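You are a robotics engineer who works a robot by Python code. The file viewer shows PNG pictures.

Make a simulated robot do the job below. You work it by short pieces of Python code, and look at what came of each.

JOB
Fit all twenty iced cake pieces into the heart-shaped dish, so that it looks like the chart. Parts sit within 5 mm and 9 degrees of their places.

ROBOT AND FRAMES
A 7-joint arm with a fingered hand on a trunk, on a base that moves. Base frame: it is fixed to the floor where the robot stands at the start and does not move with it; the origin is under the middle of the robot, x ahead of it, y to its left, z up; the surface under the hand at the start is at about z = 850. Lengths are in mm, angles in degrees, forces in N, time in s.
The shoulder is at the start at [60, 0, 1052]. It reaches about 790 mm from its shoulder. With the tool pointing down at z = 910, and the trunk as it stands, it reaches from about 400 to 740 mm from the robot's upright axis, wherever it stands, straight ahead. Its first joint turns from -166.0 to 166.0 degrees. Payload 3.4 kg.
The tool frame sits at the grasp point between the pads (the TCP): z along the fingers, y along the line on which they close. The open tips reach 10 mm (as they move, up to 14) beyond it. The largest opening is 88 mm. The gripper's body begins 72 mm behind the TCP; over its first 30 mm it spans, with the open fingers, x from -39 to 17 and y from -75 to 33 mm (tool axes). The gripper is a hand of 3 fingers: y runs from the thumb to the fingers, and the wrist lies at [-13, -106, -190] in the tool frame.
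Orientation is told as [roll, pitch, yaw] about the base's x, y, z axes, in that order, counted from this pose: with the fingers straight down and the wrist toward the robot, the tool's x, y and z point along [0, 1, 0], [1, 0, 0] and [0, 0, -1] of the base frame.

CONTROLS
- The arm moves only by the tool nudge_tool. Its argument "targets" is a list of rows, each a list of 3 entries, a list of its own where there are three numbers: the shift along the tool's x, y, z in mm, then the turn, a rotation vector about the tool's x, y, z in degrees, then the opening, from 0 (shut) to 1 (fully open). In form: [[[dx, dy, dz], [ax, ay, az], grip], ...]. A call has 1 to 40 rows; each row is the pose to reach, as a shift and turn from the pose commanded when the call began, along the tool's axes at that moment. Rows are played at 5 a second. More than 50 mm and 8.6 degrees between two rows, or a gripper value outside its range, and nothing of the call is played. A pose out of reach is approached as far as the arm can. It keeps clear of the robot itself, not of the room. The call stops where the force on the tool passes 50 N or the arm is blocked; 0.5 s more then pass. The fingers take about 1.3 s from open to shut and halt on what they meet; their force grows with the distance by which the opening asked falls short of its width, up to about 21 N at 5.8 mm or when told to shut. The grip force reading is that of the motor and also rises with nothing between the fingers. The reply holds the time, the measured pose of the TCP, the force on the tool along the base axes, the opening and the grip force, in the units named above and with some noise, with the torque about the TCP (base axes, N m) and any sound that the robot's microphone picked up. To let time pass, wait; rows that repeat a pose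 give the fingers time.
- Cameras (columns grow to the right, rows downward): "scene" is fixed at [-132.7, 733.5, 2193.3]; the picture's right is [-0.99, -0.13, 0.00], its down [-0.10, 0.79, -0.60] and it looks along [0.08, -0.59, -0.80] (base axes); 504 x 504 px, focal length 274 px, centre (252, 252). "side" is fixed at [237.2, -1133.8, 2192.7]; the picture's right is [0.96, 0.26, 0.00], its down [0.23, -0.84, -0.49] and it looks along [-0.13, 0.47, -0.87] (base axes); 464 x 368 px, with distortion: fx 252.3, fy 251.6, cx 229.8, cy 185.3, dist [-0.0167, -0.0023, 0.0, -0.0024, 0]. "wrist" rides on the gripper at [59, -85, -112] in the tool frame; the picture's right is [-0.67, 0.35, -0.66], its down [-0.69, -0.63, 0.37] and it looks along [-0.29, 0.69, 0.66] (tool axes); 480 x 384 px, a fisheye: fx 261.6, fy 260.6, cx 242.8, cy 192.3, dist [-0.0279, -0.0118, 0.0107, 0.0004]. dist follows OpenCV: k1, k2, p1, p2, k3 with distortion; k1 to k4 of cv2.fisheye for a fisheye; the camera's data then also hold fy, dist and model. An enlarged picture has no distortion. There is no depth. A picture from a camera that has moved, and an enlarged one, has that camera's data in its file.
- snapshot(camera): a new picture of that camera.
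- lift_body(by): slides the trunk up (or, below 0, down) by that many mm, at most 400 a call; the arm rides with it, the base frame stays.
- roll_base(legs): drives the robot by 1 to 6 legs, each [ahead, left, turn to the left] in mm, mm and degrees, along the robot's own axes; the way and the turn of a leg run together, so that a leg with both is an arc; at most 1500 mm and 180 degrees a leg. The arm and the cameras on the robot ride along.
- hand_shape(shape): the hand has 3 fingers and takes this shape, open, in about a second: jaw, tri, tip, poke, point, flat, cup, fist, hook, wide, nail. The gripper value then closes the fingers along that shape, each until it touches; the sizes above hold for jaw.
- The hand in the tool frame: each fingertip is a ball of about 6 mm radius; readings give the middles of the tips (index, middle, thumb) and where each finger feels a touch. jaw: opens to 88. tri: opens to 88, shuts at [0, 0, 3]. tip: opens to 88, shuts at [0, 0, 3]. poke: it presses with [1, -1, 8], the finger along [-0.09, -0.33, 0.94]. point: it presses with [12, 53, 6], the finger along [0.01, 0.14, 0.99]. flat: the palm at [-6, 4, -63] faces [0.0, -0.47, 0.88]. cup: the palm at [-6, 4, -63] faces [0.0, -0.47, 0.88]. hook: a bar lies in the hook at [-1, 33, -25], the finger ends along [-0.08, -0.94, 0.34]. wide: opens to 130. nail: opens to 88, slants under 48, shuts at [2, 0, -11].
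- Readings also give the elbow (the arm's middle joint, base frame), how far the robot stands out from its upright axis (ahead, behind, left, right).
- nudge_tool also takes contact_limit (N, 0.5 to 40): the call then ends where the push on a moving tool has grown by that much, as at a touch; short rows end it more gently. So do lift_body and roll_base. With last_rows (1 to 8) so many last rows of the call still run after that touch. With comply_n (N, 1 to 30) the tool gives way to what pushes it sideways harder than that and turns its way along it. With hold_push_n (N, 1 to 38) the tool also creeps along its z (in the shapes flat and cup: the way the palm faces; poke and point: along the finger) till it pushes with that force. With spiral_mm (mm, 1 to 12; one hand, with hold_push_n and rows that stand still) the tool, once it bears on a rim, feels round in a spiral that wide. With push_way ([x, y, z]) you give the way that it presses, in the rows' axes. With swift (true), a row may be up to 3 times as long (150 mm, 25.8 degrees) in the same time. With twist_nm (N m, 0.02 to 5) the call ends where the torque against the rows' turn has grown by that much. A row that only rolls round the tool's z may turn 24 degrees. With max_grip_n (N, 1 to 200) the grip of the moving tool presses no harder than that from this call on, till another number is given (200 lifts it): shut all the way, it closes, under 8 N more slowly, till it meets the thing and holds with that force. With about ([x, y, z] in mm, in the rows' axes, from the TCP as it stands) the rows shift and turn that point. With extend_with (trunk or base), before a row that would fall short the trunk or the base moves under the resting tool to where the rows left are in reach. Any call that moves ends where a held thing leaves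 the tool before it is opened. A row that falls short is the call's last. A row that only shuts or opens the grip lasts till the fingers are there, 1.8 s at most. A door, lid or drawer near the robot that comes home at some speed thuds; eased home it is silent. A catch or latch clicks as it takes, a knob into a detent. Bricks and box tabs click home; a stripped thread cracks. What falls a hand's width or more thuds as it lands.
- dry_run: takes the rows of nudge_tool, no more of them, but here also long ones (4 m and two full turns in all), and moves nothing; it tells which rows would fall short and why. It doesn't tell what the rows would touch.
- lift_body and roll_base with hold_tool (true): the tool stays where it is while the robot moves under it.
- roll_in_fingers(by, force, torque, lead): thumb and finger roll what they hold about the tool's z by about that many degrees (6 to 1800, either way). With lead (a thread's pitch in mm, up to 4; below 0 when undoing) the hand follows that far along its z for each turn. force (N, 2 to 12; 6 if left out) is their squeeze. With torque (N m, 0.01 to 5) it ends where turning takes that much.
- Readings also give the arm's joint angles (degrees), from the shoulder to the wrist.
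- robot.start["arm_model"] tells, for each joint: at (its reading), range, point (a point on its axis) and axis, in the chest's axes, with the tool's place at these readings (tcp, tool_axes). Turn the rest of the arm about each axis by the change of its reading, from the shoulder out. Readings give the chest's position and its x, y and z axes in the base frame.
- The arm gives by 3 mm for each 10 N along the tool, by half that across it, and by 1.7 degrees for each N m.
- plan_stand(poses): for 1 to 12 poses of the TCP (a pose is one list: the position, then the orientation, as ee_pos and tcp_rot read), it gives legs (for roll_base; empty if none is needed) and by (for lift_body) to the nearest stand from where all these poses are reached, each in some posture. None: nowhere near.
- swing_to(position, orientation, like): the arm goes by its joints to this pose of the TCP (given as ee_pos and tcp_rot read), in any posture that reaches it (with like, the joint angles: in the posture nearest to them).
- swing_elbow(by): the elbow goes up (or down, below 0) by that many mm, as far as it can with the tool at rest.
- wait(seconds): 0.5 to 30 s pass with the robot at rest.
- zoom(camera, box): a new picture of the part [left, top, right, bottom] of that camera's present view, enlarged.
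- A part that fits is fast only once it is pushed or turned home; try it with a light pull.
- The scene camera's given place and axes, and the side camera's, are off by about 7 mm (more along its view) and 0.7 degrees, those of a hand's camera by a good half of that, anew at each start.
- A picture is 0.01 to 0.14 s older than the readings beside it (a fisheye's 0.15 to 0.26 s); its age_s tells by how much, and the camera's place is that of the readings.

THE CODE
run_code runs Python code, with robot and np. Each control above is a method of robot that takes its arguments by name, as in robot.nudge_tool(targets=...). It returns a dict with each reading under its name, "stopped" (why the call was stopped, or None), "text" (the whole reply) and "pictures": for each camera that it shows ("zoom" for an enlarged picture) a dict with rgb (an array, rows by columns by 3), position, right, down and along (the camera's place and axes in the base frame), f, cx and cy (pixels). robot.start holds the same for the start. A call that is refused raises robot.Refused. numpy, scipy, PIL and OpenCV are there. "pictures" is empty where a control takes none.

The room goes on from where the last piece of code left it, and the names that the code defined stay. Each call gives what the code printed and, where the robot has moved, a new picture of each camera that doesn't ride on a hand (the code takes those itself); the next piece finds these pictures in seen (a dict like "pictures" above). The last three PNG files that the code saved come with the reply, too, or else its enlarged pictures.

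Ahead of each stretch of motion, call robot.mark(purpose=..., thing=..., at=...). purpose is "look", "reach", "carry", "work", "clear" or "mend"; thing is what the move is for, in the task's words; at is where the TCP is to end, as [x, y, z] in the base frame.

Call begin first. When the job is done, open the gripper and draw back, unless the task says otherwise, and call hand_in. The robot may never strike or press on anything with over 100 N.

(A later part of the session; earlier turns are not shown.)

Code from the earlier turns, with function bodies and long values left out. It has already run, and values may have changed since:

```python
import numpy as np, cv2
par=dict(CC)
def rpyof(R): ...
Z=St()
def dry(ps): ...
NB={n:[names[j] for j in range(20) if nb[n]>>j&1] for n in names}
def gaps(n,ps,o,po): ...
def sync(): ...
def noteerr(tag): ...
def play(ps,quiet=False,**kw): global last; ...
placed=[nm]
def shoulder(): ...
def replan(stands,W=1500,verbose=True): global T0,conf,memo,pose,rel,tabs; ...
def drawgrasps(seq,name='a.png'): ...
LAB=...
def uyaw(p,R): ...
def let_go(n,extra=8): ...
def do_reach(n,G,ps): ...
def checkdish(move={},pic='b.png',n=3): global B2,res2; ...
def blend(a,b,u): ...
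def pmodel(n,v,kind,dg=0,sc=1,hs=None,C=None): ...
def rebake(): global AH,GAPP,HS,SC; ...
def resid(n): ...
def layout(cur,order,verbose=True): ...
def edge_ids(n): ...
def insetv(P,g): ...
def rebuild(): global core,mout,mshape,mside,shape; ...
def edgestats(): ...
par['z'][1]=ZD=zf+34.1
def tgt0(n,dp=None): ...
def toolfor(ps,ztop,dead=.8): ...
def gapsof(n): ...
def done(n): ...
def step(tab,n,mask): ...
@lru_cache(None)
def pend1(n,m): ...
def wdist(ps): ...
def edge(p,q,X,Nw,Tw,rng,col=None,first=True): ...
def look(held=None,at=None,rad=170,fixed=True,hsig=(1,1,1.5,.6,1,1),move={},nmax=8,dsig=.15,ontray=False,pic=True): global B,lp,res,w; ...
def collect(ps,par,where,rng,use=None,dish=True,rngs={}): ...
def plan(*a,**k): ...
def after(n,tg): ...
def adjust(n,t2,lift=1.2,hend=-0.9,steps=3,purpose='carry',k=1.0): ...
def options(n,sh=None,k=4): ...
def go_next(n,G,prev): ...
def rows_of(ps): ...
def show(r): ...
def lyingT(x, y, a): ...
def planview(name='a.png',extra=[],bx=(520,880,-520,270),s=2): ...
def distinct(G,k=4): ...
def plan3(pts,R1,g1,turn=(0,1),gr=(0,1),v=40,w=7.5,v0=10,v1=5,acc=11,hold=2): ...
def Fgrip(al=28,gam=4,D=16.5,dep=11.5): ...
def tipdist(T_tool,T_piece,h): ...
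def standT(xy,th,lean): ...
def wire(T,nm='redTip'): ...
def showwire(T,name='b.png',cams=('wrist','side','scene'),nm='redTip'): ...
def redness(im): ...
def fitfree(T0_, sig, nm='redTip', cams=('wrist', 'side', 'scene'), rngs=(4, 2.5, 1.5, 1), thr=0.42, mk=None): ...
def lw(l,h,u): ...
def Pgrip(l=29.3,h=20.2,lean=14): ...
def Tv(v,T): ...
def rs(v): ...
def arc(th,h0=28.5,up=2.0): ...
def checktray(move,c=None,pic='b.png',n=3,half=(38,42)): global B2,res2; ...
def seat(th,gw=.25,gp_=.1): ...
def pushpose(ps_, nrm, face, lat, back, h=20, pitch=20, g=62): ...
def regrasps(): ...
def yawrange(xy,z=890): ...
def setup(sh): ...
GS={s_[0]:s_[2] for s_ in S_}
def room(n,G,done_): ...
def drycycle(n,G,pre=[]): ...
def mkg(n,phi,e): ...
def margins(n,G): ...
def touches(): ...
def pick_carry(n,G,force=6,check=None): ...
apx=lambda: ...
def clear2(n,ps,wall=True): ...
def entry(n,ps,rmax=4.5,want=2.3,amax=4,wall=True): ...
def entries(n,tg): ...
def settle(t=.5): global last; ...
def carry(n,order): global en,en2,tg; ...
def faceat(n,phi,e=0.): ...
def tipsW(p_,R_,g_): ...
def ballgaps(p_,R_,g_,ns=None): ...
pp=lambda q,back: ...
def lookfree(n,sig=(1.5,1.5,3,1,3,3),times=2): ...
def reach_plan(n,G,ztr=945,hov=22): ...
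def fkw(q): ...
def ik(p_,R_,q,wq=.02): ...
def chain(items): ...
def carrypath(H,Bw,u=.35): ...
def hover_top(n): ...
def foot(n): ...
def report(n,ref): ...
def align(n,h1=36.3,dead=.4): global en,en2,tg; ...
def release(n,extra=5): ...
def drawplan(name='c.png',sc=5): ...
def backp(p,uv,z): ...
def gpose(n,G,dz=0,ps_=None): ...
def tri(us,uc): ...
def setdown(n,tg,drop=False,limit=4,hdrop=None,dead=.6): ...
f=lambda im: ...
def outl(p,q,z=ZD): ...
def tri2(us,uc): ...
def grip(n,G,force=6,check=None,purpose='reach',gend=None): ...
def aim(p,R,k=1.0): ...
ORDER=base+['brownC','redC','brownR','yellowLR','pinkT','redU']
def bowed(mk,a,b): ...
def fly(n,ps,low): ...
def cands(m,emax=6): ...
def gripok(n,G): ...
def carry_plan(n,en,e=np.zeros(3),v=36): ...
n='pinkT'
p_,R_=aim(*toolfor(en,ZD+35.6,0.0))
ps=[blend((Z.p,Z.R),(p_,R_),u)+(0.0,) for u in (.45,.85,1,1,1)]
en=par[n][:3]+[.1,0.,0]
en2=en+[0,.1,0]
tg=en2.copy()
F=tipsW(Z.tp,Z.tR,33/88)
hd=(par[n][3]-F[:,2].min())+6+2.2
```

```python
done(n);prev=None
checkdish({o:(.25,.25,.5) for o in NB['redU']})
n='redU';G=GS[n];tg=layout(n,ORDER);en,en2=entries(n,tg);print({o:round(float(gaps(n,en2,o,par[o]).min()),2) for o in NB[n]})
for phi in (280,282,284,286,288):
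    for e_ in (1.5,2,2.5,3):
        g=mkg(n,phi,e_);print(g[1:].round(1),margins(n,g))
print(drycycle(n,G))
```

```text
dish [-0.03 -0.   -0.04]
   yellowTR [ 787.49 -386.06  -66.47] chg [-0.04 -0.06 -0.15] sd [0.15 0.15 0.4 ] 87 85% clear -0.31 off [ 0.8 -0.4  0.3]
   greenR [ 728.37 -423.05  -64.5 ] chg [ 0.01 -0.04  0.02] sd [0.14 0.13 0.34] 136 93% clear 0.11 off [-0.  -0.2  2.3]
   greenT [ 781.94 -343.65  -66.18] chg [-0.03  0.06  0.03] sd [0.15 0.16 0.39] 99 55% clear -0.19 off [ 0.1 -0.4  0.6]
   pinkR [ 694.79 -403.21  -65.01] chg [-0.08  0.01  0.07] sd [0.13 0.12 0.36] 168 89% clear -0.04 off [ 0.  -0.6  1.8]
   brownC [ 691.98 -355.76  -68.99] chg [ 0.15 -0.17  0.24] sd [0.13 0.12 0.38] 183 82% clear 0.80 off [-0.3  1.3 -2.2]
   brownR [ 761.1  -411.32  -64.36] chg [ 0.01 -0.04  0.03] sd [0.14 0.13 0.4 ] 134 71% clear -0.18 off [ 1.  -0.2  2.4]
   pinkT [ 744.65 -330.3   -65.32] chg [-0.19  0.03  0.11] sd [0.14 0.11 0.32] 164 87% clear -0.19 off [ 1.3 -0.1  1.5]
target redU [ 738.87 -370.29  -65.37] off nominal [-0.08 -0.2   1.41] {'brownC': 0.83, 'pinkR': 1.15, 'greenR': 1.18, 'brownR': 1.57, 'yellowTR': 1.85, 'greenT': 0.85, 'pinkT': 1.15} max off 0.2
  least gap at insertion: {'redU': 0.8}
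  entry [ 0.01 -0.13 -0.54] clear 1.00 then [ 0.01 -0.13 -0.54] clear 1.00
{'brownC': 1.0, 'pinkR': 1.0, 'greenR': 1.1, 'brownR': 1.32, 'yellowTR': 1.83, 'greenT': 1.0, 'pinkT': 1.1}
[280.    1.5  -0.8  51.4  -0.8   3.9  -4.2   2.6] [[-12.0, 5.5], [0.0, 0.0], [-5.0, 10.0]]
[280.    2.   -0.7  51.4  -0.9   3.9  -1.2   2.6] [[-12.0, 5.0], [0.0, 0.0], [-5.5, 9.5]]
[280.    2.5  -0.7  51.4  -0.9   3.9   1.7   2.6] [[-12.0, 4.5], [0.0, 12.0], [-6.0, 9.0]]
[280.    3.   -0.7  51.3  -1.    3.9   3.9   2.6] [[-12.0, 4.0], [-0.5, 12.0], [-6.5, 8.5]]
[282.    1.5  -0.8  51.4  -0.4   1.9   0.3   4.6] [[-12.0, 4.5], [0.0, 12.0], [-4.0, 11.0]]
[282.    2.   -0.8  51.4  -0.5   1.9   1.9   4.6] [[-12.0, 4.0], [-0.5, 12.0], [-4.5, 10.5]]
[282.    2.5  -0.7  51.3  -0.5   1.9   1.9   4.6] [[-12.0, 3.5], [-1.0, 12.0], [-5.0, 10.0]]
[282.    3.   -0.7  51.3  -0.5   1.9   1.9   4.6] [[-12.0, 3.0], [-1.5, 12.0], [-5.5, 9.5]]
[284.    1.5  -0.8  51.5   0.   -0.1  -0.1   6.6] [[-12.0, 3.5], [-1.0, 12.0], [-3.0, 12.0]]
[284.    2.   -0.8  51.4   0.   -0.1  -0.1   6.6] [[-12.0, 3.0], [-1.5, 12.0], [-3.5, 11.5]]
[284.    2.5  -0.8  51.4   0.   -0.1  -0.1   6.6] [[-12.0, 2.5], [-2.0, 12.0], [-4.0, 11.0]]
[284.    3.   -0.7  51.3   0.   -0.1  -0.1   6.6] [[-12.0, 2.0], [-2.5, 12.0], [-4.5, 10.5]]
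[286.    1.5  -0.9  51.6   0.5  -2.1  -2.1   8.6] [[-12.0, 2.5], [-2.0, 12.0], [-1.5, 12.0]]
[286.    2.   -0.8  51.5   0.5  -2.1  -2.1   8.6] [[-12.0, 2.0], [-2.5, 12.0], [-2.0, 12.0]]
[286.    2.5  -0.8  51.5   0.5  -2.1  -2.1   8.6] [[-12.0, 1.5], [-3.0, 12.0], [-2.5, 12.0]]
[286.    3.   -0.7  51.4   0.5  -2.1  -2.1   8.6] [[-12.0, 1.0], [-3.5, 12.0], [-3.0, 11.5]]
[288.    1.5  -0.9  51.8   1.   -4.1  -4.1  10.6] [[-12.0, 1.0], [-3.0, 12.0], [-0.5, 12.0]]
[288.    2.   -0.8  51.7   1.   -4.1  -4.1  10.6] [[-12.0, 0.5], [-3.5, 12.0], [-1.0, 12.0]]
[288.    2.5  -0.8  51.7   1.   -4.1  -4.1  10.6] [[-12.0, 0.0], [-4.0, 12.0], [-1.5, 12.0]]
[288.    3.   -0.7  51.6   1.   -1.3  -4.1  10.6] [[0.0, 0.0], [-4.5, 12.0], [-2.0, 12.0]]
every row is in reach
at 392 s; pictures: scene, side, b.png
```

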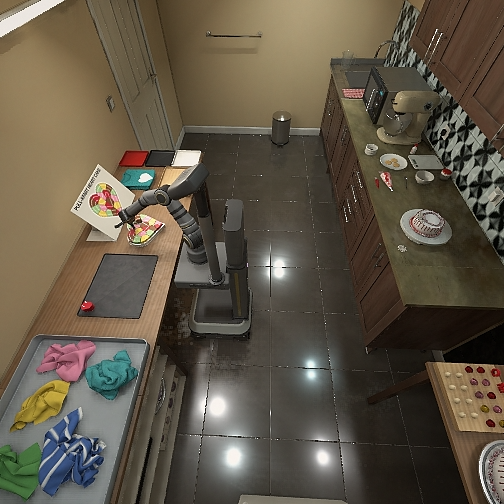

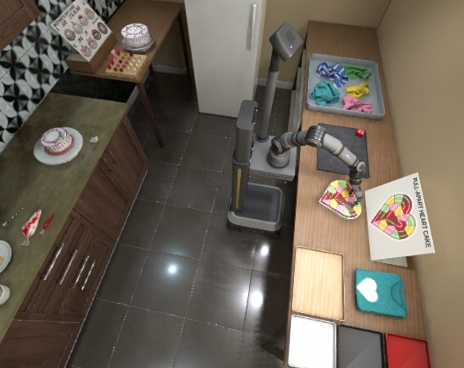

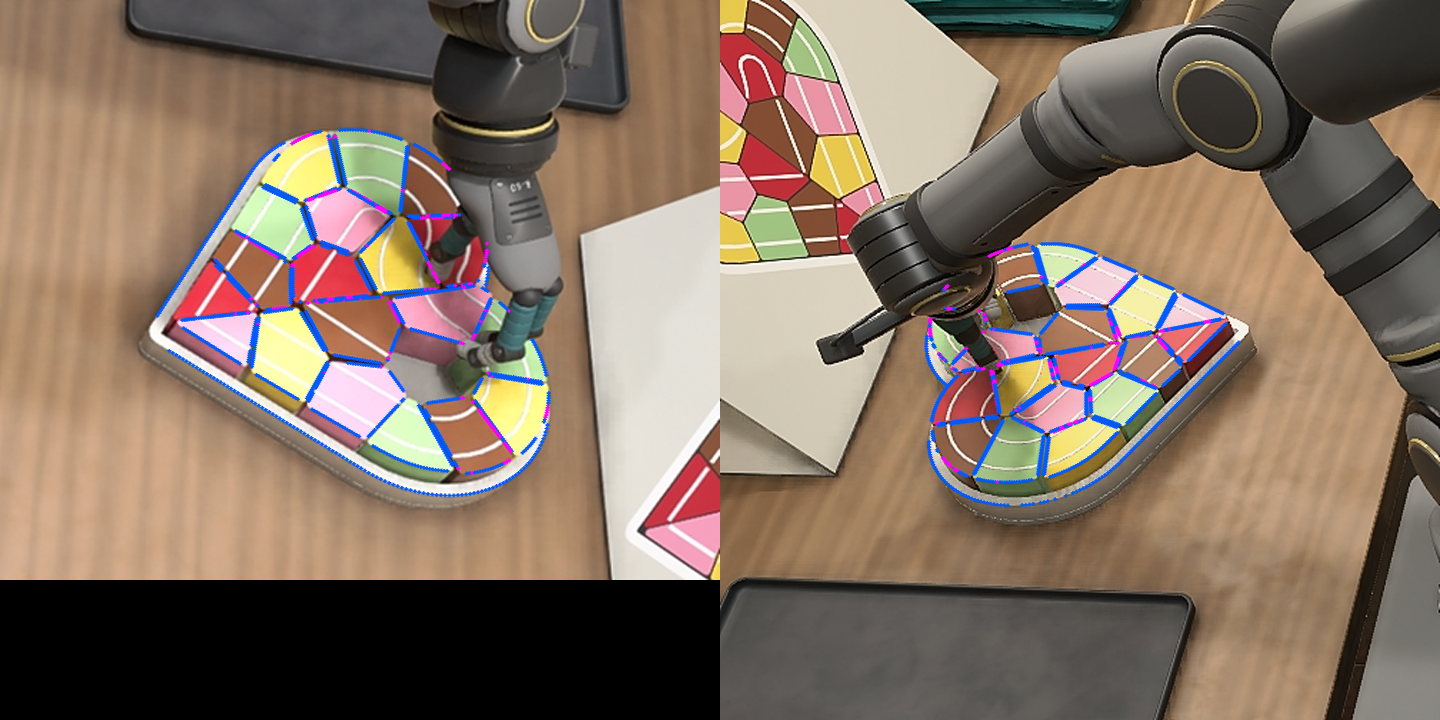

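```python
G=GS[n]=mkg(n,284,2.7)
ps=reach_plan(n,G);print(len(ps),wdist(ps).round())
ok=go_next(n,G,None);print(ok)
checkdish({o:(.3,.3,.6) for o in NB['redU']})
```

```text
20 [415. 415. 410. 404. 401. 400. 403. 409. 417. 429. 445. 464. 487. 512. 533. 538. 536. 535. 535. 535.]
{'time': 395.9, 'ee_pos': [791.7, 222.9, 904.5], 'wrist_force': [-0.1, -0.7, 0.1], 'opening': 61.9, 'finger_force': 0.0, 'fingertips': [[6.2, 35.7, 3.4], [-8.9, 37.6, 2.5], [-0.4, -37.2, 3.4]], 'joint angles': [-4.3, 67.6, 60.4, 58.2, -72.1, 45.0, 28.6], 'elbow': [525.1, -99.2, 1136.1]} ['mean force: [-0.23, -0.16, 0.17]', 'trunk travel left (down, up): [-524.0, 66.0]']
tool [792.65 223.52 906.47] [-0.14 -0.3  37.64] -cmd [0.96 0.17 1.61] [-0.14 -0.3  -0.14] -ee [0.9 0.6 2. ] -cam [0.9 0.6 2.1] sd [0.35 0.37 0.48] dish [0. 0. 0.] 0/0 0/0 0/0
   redU [794.85 221.12 114.2 ] chg [-0.17  0.01  0.41] sd [0.22 0.22 0.53] 74/76 39/54 78/80
True
dish [-0.02  0.05 -0.01]
   yellowTR [ 787.41 -386.08  -66.6 ] chg [-0.08 -0.02 -0.12] sd [0.13 0.14 0.41] 138 94% clear -0.25 off [ 0.7 -0.4  0.2]
   greenR [ 728.39 -423.08  -64.48] chg [ 0.02 -0.02  0.01] sd [0.15 0.14 0.38] 135 93% clear 0.08 off [ 0.  -0.3  2.3]
   greenT [ 782.02 -343.64  -66.42] chg [ 0.08  0.01 -0.24] sd [0.13 0.14 0.37] 165 70% clear 0.13 off [ 0.2 -0.4  0.4]
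   pinkR [ 694.77 -403.21  -64.93] chg [-0.02 -0.    0.08] sd [0.13 0.12 0.4 ] 165 89% clear -0.09 off [ 0.  -0.6  1.9]
   brownC [ 692.   -355.77  -68.84] chg [ 0.02 -0.    0.15] sd [0.15 0.13 0.45] 111 90% clear 0.63 off [-0.3  1.3 -2.1]
   brownR [ 761.12 -411.34  -64.33] chg [ 0.02 -0.02  0.03] sd [0.15 0.13 0.44] 134 80% clear -0.24 off [ 1.1 -0.3  2.4]
   pinkT [ 744.32 -330.35  -65.28] chg [-0.33 -0.05  0.04] sd [0.15 0.14 0.36] 130 89% clear 0.13 off [ 1.  -0.2  1.5]
at 396 s; pictures: scene, side, a.png, b.png
```

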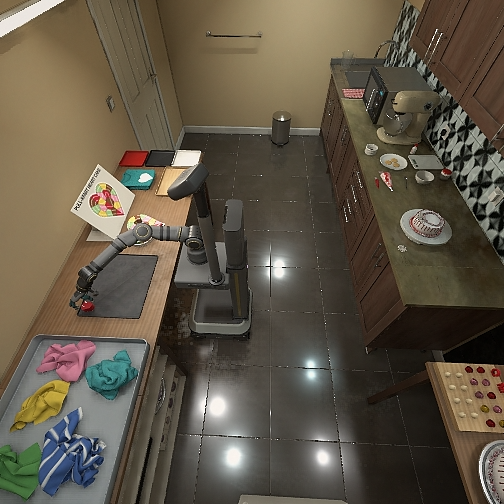

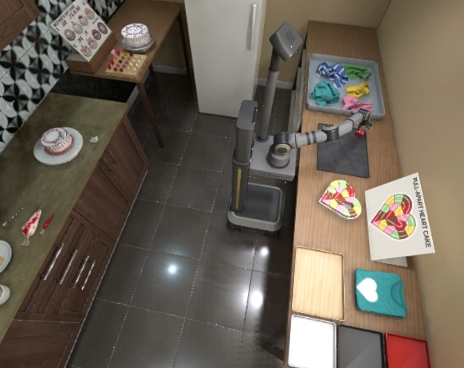

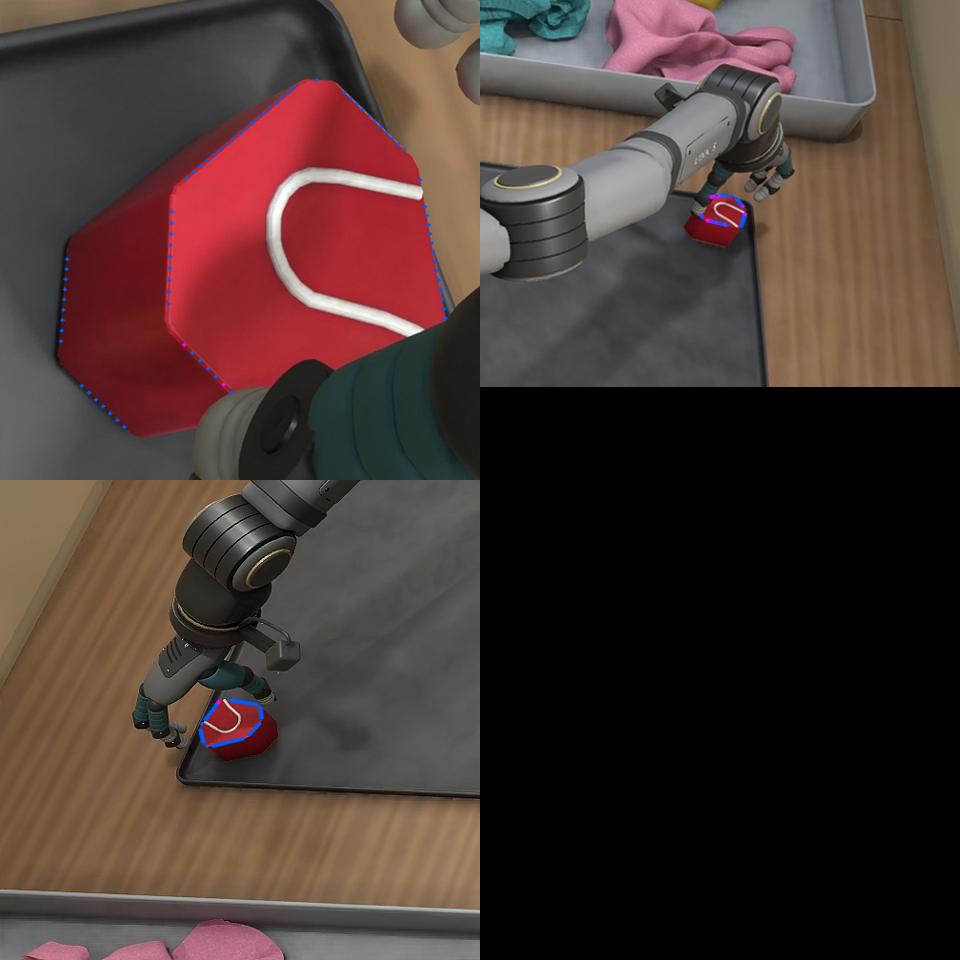

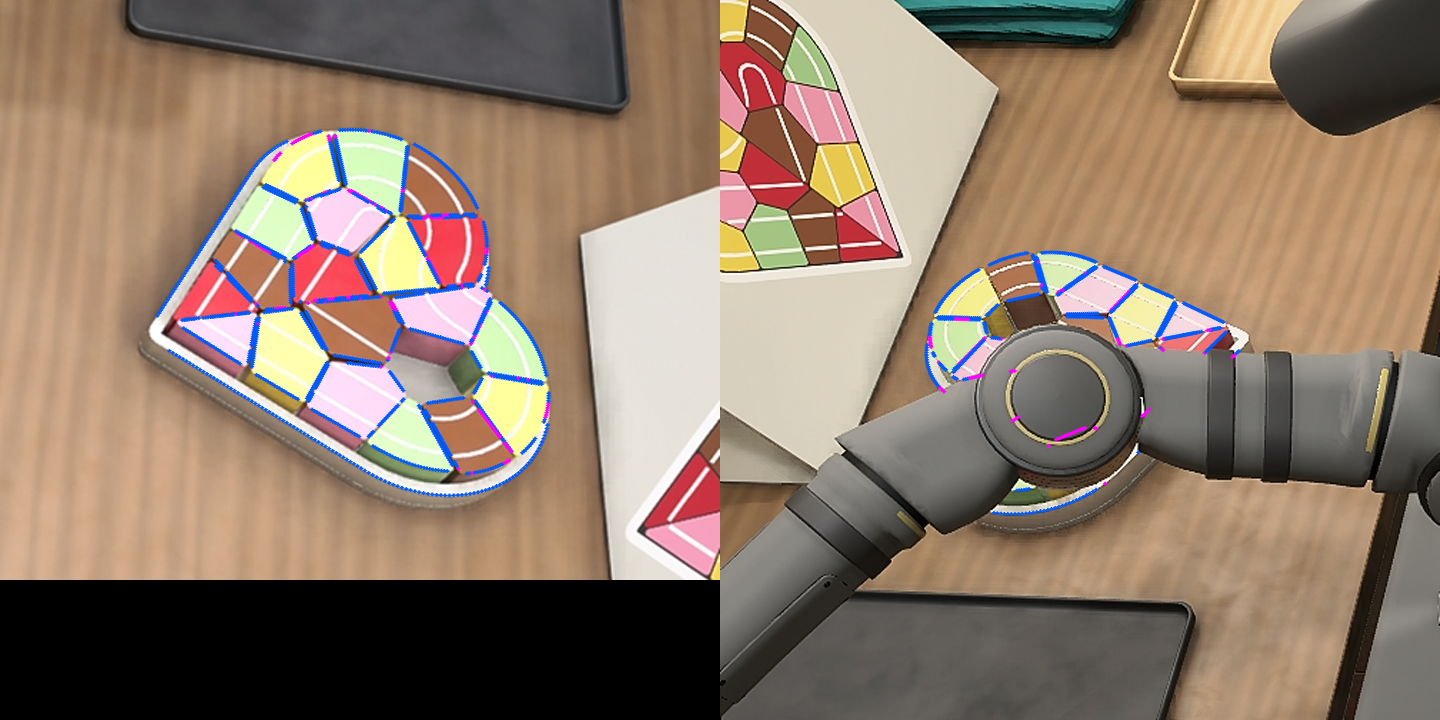

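```python
ok=grip(n,G,check=.9) and gripok(n,G);print(ok)
```

```text
tool [793.64 223.54 882.02] [-0.19 -0.19 38.2 ] -cmd [1.47 0.06 0.  ] [-0.28 -0.36 -0.08] -ee [ 2.2  0.3 -0.3] -cam [ 0.7 -0.6 -0.3] sd [0.32 0.34 0.49] dish [0. 0. 0.] 0/0 0/0 0/0
   redU [794.84 221.22 114.03] chg [-0.01  0.1  -0.16] sd [0.2  0.2  0.56] 60/66 27/51 69/78
  before closing, off (tool axes) [ 0.14 -0.32 -0.84]
{'time': 399.2, 'ee_pos': [791.4, 223.2, 882.2], 'wrist_force': [-0.6, -0.4, 0.9], 'opening': 46.2, 'finger_force': 6.0, 'fingertips': [[4.8, 27.1, 3.0], [-9.0, 27.9, 2.7], [-0.1, -32.6, 2.1]], 'joint angles': [-4.7, 69.5, 58.7, 58.2, -72.9, 42.6, 28.8], 'elbow': [527.7, -95.3, 1121.8]} ['mean force: [-0.07, 0.09, -0.07]', 'touch: [[5.0, 22.9, 2.7], [-9.5, 24.6, 3.5], [-1.0, -27.6, 2.5]]', 'trunk travel left (down, up): [-524.0, 66.0]']
tool [794.01 223.23 882.45] [-0.22 -0.19 38.2 ] -cmd [ 1.84 -0.25  0.43] [-0.3  -0.36 -0.08] -ee [2.6 0.  0.2] -cam [ 1.  -0.9  0.1] sd [0.34 0.37 0.52] dish [0. 0. 0.] 0/0 0/0 0/0
   redU [794.68 220.78 114.76 888.94   0.22   0.18] chg [-0.16 -0.45  0.72  0.08  0.22  0.18] sd [0.25 0.24 0.68 0.21 0.37 0.32] 61/64 26/51 66/81
  err [ 1.84 -0.25  0.43] in hand [-2.4 -1.  -6.5] planned [-2.7  0.7 -6. ] turn -0.6
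  touches 3 width -0.9
True
at 399 s; pictures: scene, side, a.png
```

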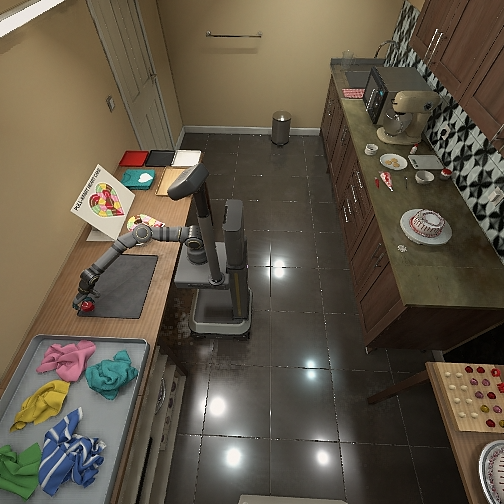

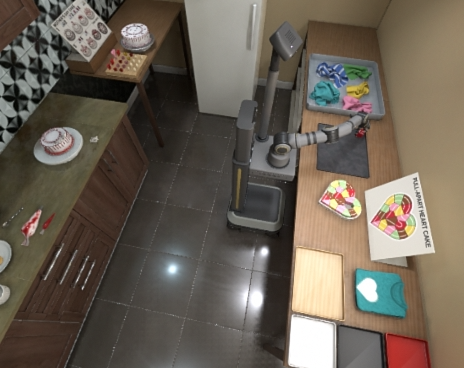

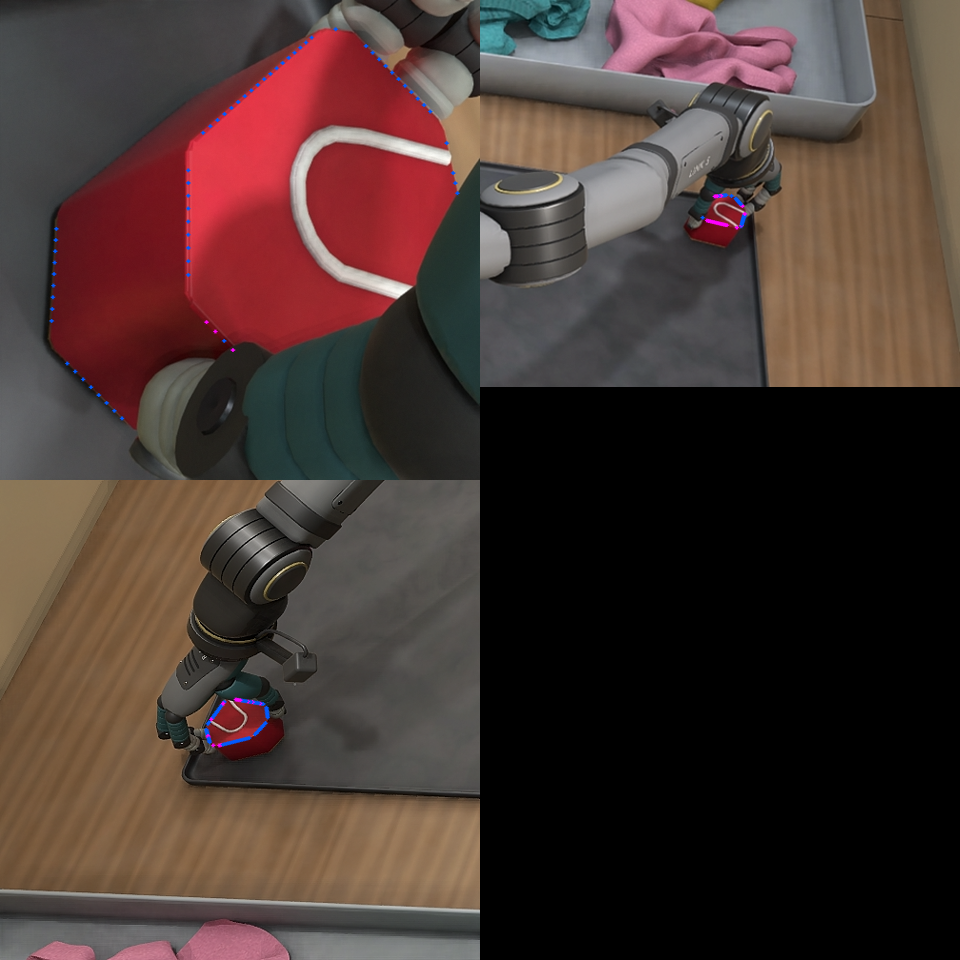

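```python
tg=layout(n,ORDER);en,en2=entries(n,tg)
ps=carry_plan(n,en,np.array([1.,-2.3,.5]));ps=ps+[ps[-1]];low=toolfor(tg,ZD+16);print(len(ps),wdist(ps).round())
print('camera x max',max((p_+R_@[59,-85,-112])[0] for p_,R_,g_ in ps),'wrist x max',max((p_+R_@[-13,-106,-190])[0] for p_,R_,g_ in ps))
d=dry(ps+[(low[0],ps[-1][1],0.0)]);print(d)
if 'every' in d: fly(n,ps,low)
```

```text
target redU [ 738.9  -370.34  -65.28] off nominal [-0.03 -0.28  1.5 ] {'brownC': 0.86, 'pinkR': 1.16, 'greenR': 1.15, 'brownR': 1.55, 'yellowTR': 1.72, 'greenT': 0.87, 'pinkT': 1.13} max off 0.3
  least gap at insertion: {'redU': 0.9}
  entry [-0.01 -0.1  -0.55] clear 1.02 then [-0.01 -0.1  -0.55] clear 1.02
33 [534. 535. 536. 529. 514. 496. 479. 467. 457. 450. 445. 443. 442. 443. 446. 450. 455. 461. 468. 476. 484. 494. 505. 517. 529. 539. 547. 550. 548. 548. 548. 548. 548.]
camera x max 843.5504472995399 wrist x max 814.5539132806334
every row is in reach
{'time': 406.2, 'ee_pos': [739.0, -371.0, 928.0], 'wrist_force': [-0.9, 0.8, 0.0], 'opening': 46.3, 'finger_force': 6.3, 'fingertips': [[4.8, 27.1, 3.0], [-9.0, 27.9, 2.7], [-0.3, -32.2, 2.9]], 'joint angles': [28.4, 57.9, 22.4, 49.0, -44.8, 102.8, 136.0], 'elbow': [511.2, -250.7, 1163.6]} ['mean force: [-0.29, -0.11, -0.3]', 'touch: [[5.2, 23.6, 3.4], [-9.5, 22.9, 2.8], [0.0, -28.3, 2.9]]', 'trunk travel left (down, up): [-524.0, 66.0]']
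tool [ 740.03 -372.04  928.48] [   0.2     0.16 -142.21] -cmd [ 1.54 -1.5   0.12] [0.2  0.16 0.18] -ee [ 1.  -1.   0.5] -cam [0.5 0.4 0.7] sd [0.16 0.2  0.11] dish [-0.03  0.   -0.01] 126/126 180/180 108/108
  held redU [ 739.56 -369.62  -65.79  935.23   -0.39   -0.9 ] slip [ 0.24 -0.04 -0.14  0.27 -0.06 -0.19] sd [0.14 0.12 0.66 0.15 0.48 0.41] 51/62 29/40 56/76
   brownC [ 692.1  -355.75  -68.95] chg [ 0.1   0.02 -0.11] sd [0.16 0.13 0.47] 0/0 56/89 61/72
   pinkR [ 694.91 -403.38  -65.18] chg [ 0.14 -0.17 -0.25] sd [0.11 0.12 0.39] 42/42 81/93 67/85
   greenR [ 728.22 -422.98  -64.61] chg [-0.17  0.09 -0.13] sd [0.1  0.08 0.26] 145/147 56/56 23/40
   brownR [ 760.69 -411.65  -64.57] chg [-0.43 -0.31 -0.24] sd [0.09 0.09 0.29] 138/138 49/77 1/4
   yellowTR [ 787.64 -386.18  -66.38] chg [ 0.22 -0.11  0.21] sd [0.1  0.09 0.27] 104/132 54/71 29/31
   greenT [ 781.93 -343.65  -66.08] chg [-0.09 -0.01  0.34] sd [0.08 0.12 0.3 ] 87/93 35/39 35/76
   pinkT [ 744.66 -330.29  -65.39] chg [ 0.34  0.07 -0.11] sd [0.12 0.1  0.26] 76/78 29/29 68/92
  off entry [0.67 0.82] 0.04 height 44.4 depth -6.8
  foot off [1.19 0.6 ] 0.04 height 44.4 tilt [-0.4 -0.9] foot gaps {'brownC': 1.9, 'pinkR': 2.36, 'greenR': 1.84, 'brownR': 1.59, 'yellowTR': 1.09, 'greenT': -0.33, 'pinkT': 0.54, 'wall': 39.1}
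at 406 s; pictures: scene, side, a.png
```

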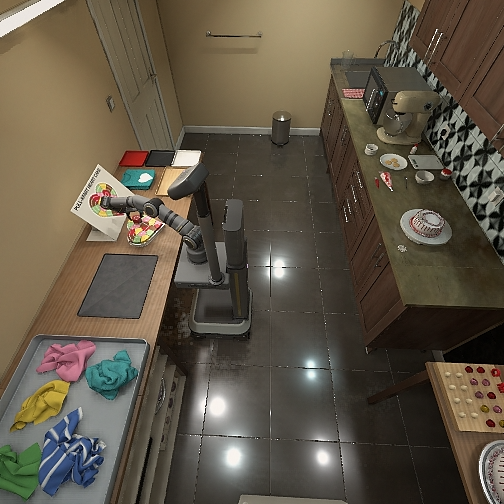

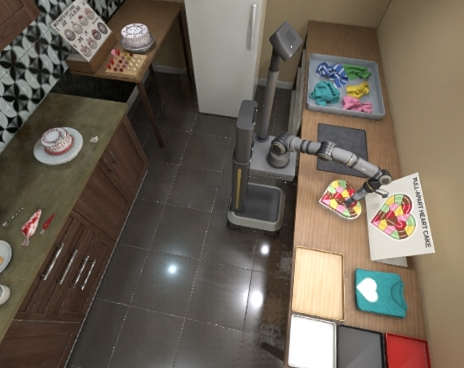

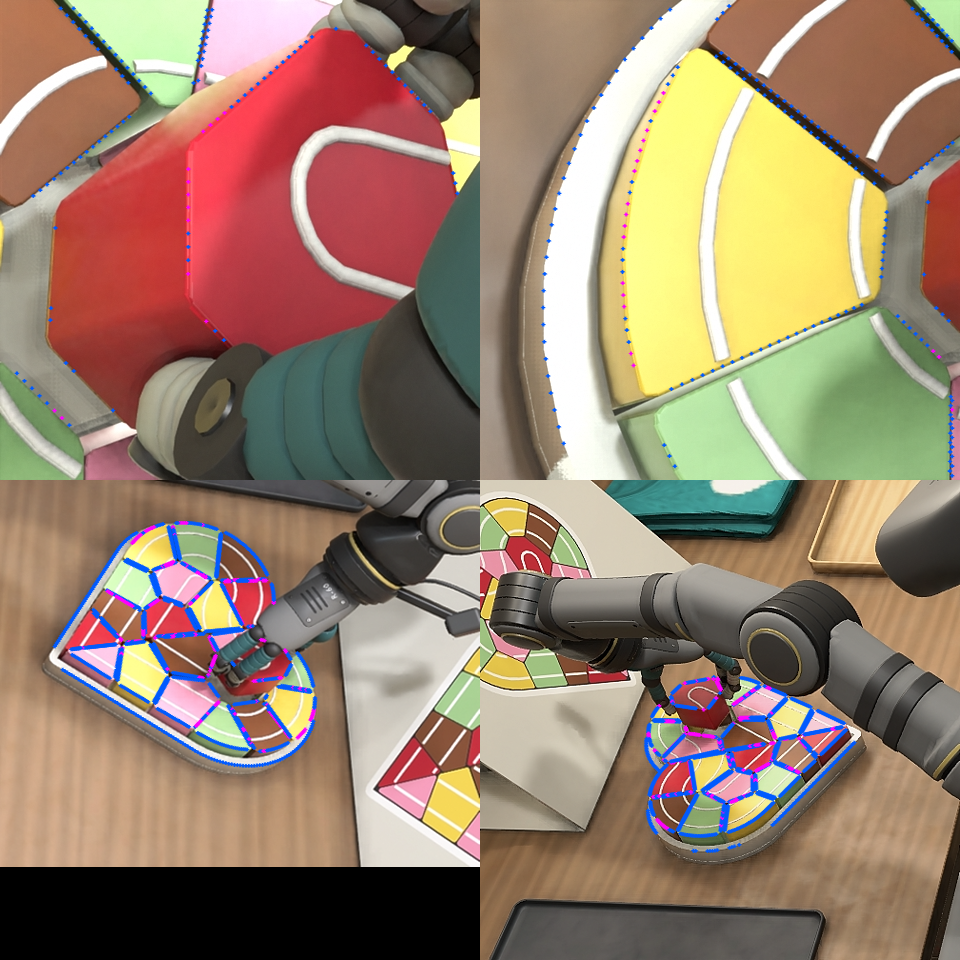

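```python
align(n,h1=36.2,dead=.4);print('depth',Z.inhand[2,3].round(1))
```

```text
target redU [ 738.91 -370.34  -65.58] off nominal [ 0.02 -0.27  1.21] {'brownC': 0.84, 'pinkR': 1.17, 'greenR': 1.11, 'brownR': 1.63, 'yellowTR': 1.99, 'greenT': 0.89, 'pinkT': 1.16} max off 0.3
  entry [ 0.02 -0.13 -0.51] clear 1.02 then [ 0.02 -0.13 -0.51] clear 1.02
tool [ 739.4  -373.7   920.75] [  -0.12   -0.25 -142.2 ] -cmd [ 1.59 -2.57  0.65] [ 0.31 -0.03  0.43] -ee [ 1.7 -1.   0.5] -cam [ 2.7 -1.5 -0.3] sd [0.15 0.18 0.1 ] dish [-0.03  0.01 -0.  ] 135/137 180/180 110/110
  held redU [ 738.36 -371.04  -65.23  926.99   -0.66   -0.43] slip [-0.62  0.23  0.54 -0.52 -0.27 -0.05] sd [0.13 0.12 0.58 0.15 0.51 0.35] 76/85 26/38 50/76
   brownC [ 692.15 -355.76  -68.97] chg [ 0.05 -0.01 -0.02] sd [0.15 0.12 0.4 ] 0/0 56/77 59/71
   pinkR [ 694.86 -403.37  -65.37] chg [-0.05  0.   -0.19] sd [0.11 0.12 0.33] 56/56 84/93 47/85
   greenR [ 728.09 -422.97  -64.56] chg [-0.13  0.01  0.06] sd [0.09 0.08 0.24] 159/162 56/56 13/25
   brownR [ 760.62 -411.76  -64.66] chg [-0.07 -0.11 -0.09] sd [0.09 0.09 0.24] 165/166 39/76 18/23
   yellowTR [ 787.65 -386.12  -66.37] chg [0.01 0.06 0.01] sd [0.08 0.08 0.22] 136/168 55/71 30/34
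   greenT [ 781.92 -343.62  -65.97] chg [-0.01  0.03  0.11] sd [0.07 0.09 0.23] 181/202 35/40 42/76
   pinkT [ 744.73 -330.18  -65.43] chg [ 0.07  0.1  -0.04] sd [0.09 0.08 0.19] 143/144 29/33 86/93
  foot off [-0.32 -0.96] 0.86 height 36.1 tilt [-0.7 -0.4] foot gaps {'brownC': 0.67, 'pinkR': 0.34, 'greenR': -0.02, 'brownR': 0.92, 'yellowTR': 1.88, 'greenT': 1.67, 'pinkT': 2.37, 'wall': 40.76}
depth -6.2
at 409 s; pictures: scene, side, a.png
```

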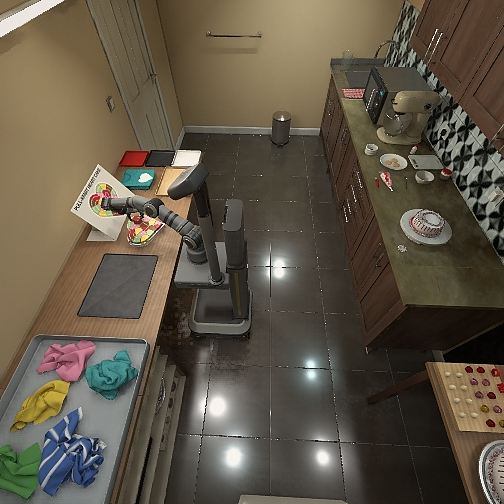

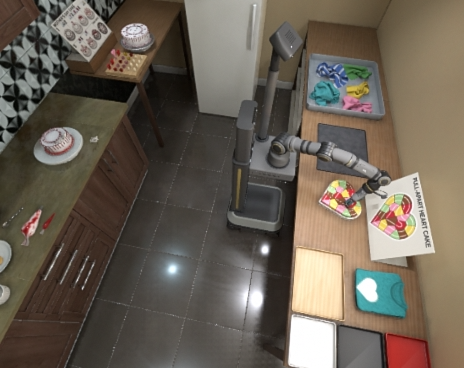

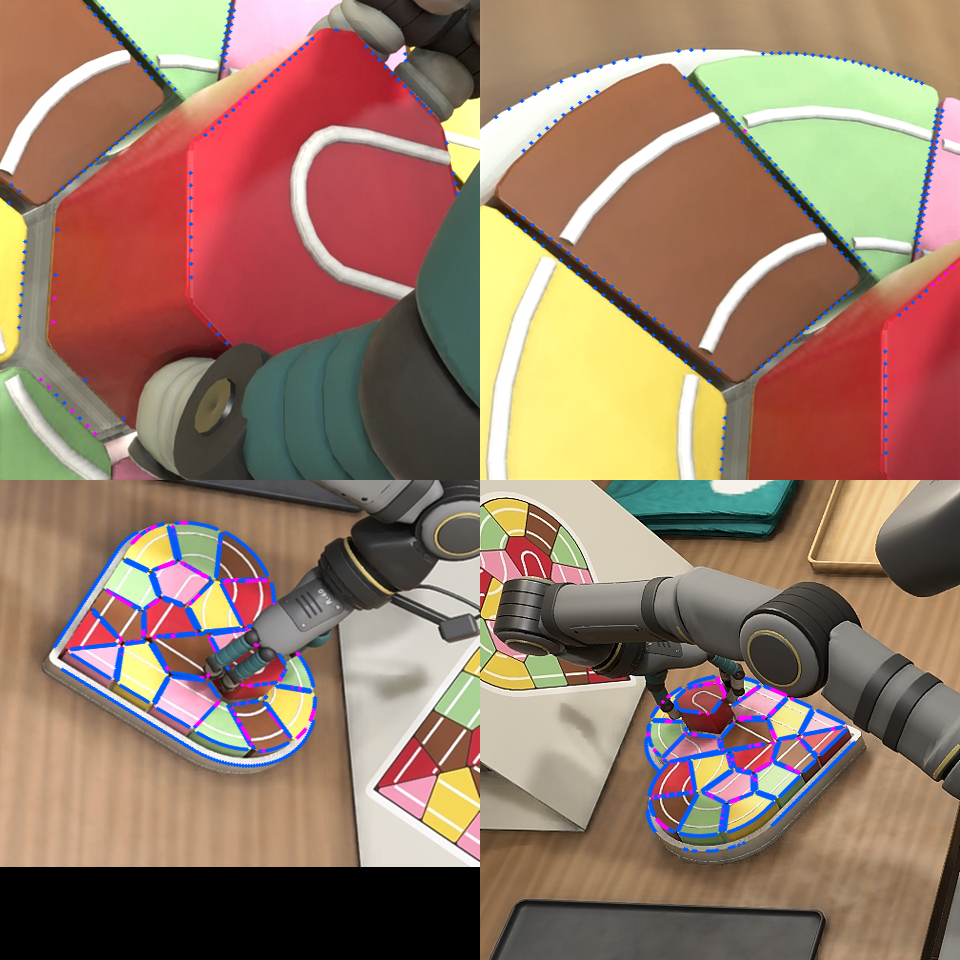

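```python
tg=layout(n,ORDER,False);en,en2=entries(n,tg);en=en+[0,-.2,0];tg=en.copy()
hd=-Z.inhand[2,3]+11.0;h0=par[n][3]-ZD
seq=[h0-.6,h0-2,30,25.5,21.5,hd+1.5,hd,hd,hd]
ps=[aim(*toolfor(en,ZD+h,.4))+(0.0,) for h in seq];print(hd,dry(ps))
robot.mark(purpose='carry',thing=LAB[n],at=ps[-1][0].round().tolist())
r=play(ps,contact_limit=3);after(n,tg);report(n,tg)
```

```text
target redU [ 738.91 -370.35  -65.81] off nominal [ 0.05 -0.28  0.98] {'brownC': 0.84, 'pinkR': 1.19, 'greenR': 1.13, 'brownR': 1.66, 'yellowTR': 1.99, 'greenT': 0.96, 'pinkT': 1.23} max off 0.3
  entry [ 0.02 -0.16 -0.51] clear 1.02 then [ 0.02 -0.16 -0.51] clear 1.02
17.240653627343477 every row is in reach
{'time': 410.6, 'ee_pos': [738.5, -372.1, 901.0], 'wrist_force': [0.0, -1.2, -0.3], 'opening': 46.3, 'finger_force': 5.6, 'fingertips': [[4.8, 27.1, 3.0], [-9.0, 27.9, 2.7], [-0.3, -32.2, 2.9]], 'joint angles': [28.1, 61.0, 21.5, 48.4, -44.1, 101.2, 137.4], 'elbow': [513.1, -252.1, 1149.9]} ['mean force: [0.37, -0.01, -0.6]', 'touch: [[5.0, 22.6, 2.7], [-9.1, 23.2, 3.3], [0.1, -28.3, 3.3]]', 'trunk travel left (down, up): [-524.0, 66.0]']
tool [ 739.92 -372.26  900.82] [  -0.62    0.04 -143.19] -cmd [ 1.62 -1.48 -0.38] [0.07 0.23 0.35] -ee [ 1.4 -0.2 -0.2] -cam [-0.5 -0.7  0.2] sd [0.14 0.18 0.11] dish [ 0.04  0.03 -0.  ] 83/83 179/180 107/107
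  held redU [ 739.41 -369.82  -66.08  907.72   -0.15   -0.8 ] slip [ 0.47 -0.17  0.15  0.63 -0.06 -0.46] sd [0.14 0.11 0.57 0.16 0.52 0.36] 86/88 28/37 55/78
   brownC [ 692.16 -355.76  -68.9 ] chg [ 0.02 -0.01  0.08] sd [0.17 0.13 0.56] 0/0 54/77 64/85
   pinkR [ 694.89 -403.44  -65.57] chg [ 0.03 -0.07 -0.2 ] sd [0.14 0.15 0.49] 41/42 61/89 34/44
   greenR [ 728.11 -422.95  -64.44] chg [0.01 0.02 0.11] sd [0.1  0.09 0.28] 134/137 56/56 17/33
   brownR [ 760.65 -411.7   -64.41] chg [0.03 0.06 0.25] sd [0.1 0.1 0.3] 118/120 50/77 2/32
   yellowTR [ 787.54 -386.14  -66.37] chg [-0.11 -0.02 -0.  ] sd [0.1  0.09 0.27] 148/158 50/70 24/31
   greenT [ 781.84 -343.69  -65.99] chg [-0.08 -0.07 -0.02] sd [0.08 0.1  0.25] 173/178 32/39 38/64
   pinkT [ 744.75 -330.11  -65.38] chg [0.02 0.07 0.05] sd [0.11 0.09 0.26] 119/120 27/31 71/87
  off target [0.48 0.88] 0.24 height 16.86 gaps {'brownC': 1.26, 'pinkR': 1.92, 'greenR': 1.76, 'brownR': 1.81, 'yellowTR': 1.63, 'greenT': 0.17, 'pinkT': 0.64}
  foot off [0.94 0.8 ] 0.24 height 16.9 tilt [-0.2 -0.8] foot gaps {'brownC': 1.73, 'pinkR': 2.23, 'greenR': 1.76, 'brownR': 1.55, 'yellowTR': 1.17, 'greenT': -0.18, 'pinkT': 0.7, 'wall': 39.33}
at 411 s; pictures: scene, side, a.png
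```

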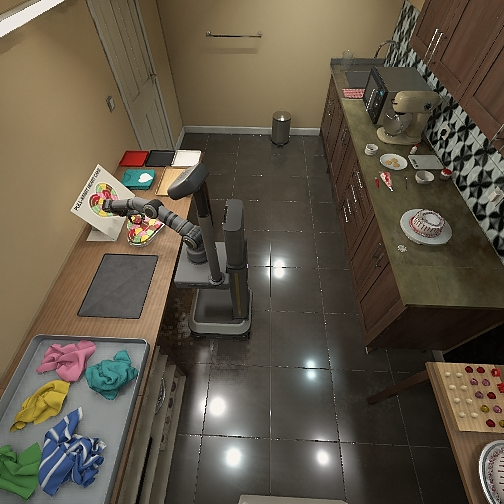

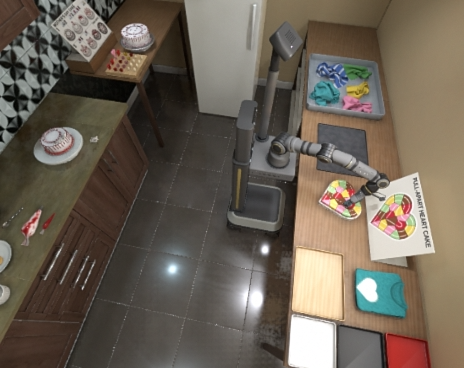

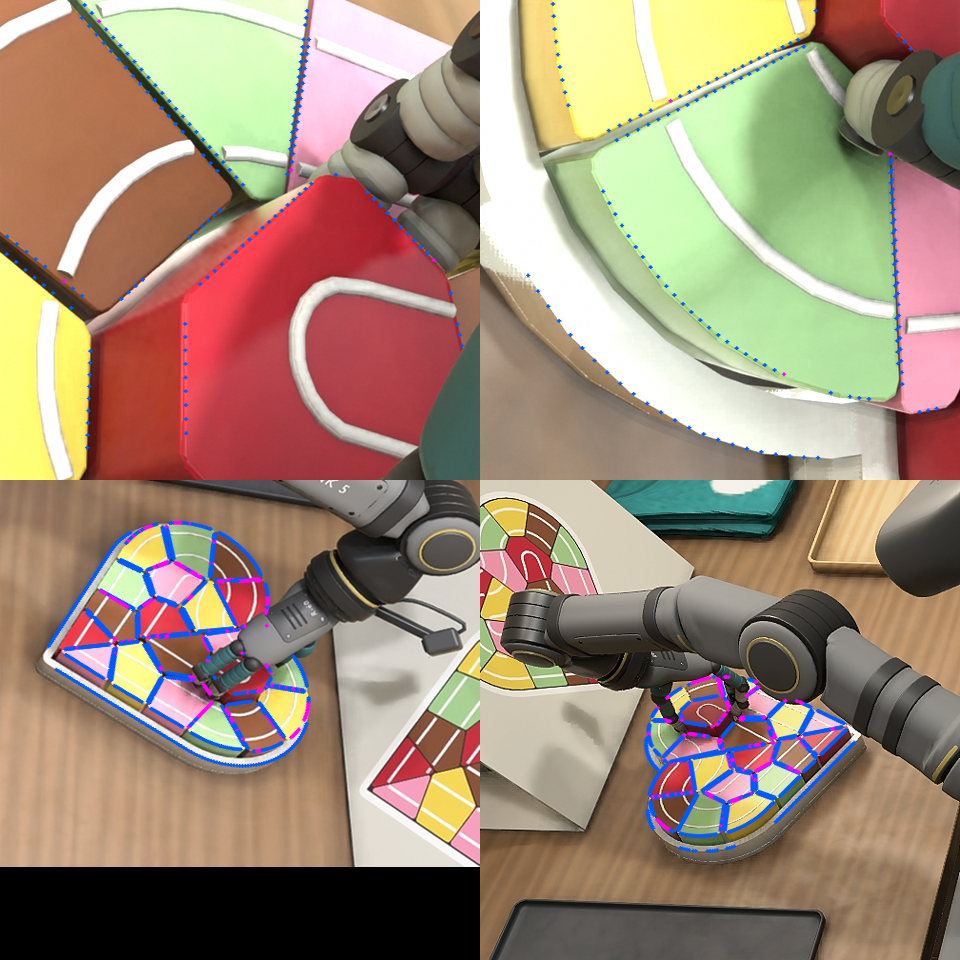

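```python
release(n)
```

```text
{'time': 411.6, 'ee_pos': [739.0, -372.1, 899.9], 'wrist_force': [-1.4, 0.0, -0.6], 'opening': 54.4, 'finger_force': 0.0, 'fingertips': [[5.6, 32.3, 2.9], [-8.7, 33.4, 2.8], [0.5, -35.3, 3.4]], 'joint angles': [28.1, 61.0, 21.5, 48.3, -44.1, 101.3, 137.3], 'elbow': [513.1, -252.1, 1149.9]} ['mean force: [-0.13, -0.05, -0.2]', 'trunk travel left (down, up): [-524.0, 66.0]']
tool [ 739.92 -372.17  901.31] [  -0.62    0.05 -143.21] -cmd [ 1.62 -1.39  0.11] [0.07 0.24 0.33] -ee [ 0.9 -0.1  1.4] -cam [ 1.2 -0.1 -0.1] sd [0.13 0.18 0.11] dish [-0.02  0.   -0.  ] 77/79 180/181 107/108
   brownC [ 692.12 -355.79  -68.9 ] chg [-0.05 -0.03  0.  ] sd [0.14 0.13 0.47] 25/27 51/76 62/82
   pinkR [ 694.94 -403.45  -65.82] chg [ 0.06 -0.01 -0.26] sd [0.12 0.13 0.42] 64/64 58/86 34/39
   greenR [ 728.17 -422.95  -64.57] chg [ 0.06  0.01 -0.12] sd [0.09 0.09 0.25] 163/166 56/56 20/38
   brownR [ 760.69 -411.77  -64.56] chg [ 0.04 -0.07 -0.15] sd [0.09 0.09 0.26] 168/168 43/76 20/52
   yellowTR [ 787.48 -386.04  -66.52] chg [-0.06  0.11 -0.15] sd [0.09 0.09 0.26] 152/165 66/79 32/41
   greenT [ 782.07 -343.54  -66.25] chg [ 0.23  0.15 -0.26] sd [0.09 0.11 0.26] 119/121 43/49 36/63
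   pinkT [ 744.76 -330.14  -65.41] chg [ 0.02 -0.04 -0.03] sd [0.12 0.09 0.25] 92/92 31/36 82/94
   redU [ 739.74 -371.44  -65.93  890.73    0.2     0.39] chg [-0.13 -1.53  0.15 -0.14  0.2   0.39] sd [0.13 0.11 0.52 0.13 0.32 0.28] 117/127 14/38 51/77
  landed off target [ 0.81 -0.73] 0.39 height -0.14 tilt [0.2 0.4] {'brownC': 1.98, 'pinkR': 1.22, 'greenR': 0.19, 'brownR': 0.33, 'yellowTR': 0.64, 'greenT': 0.95, 'pinkT': 2.26}
at 412 s; pictures: scene, side, a.png
```

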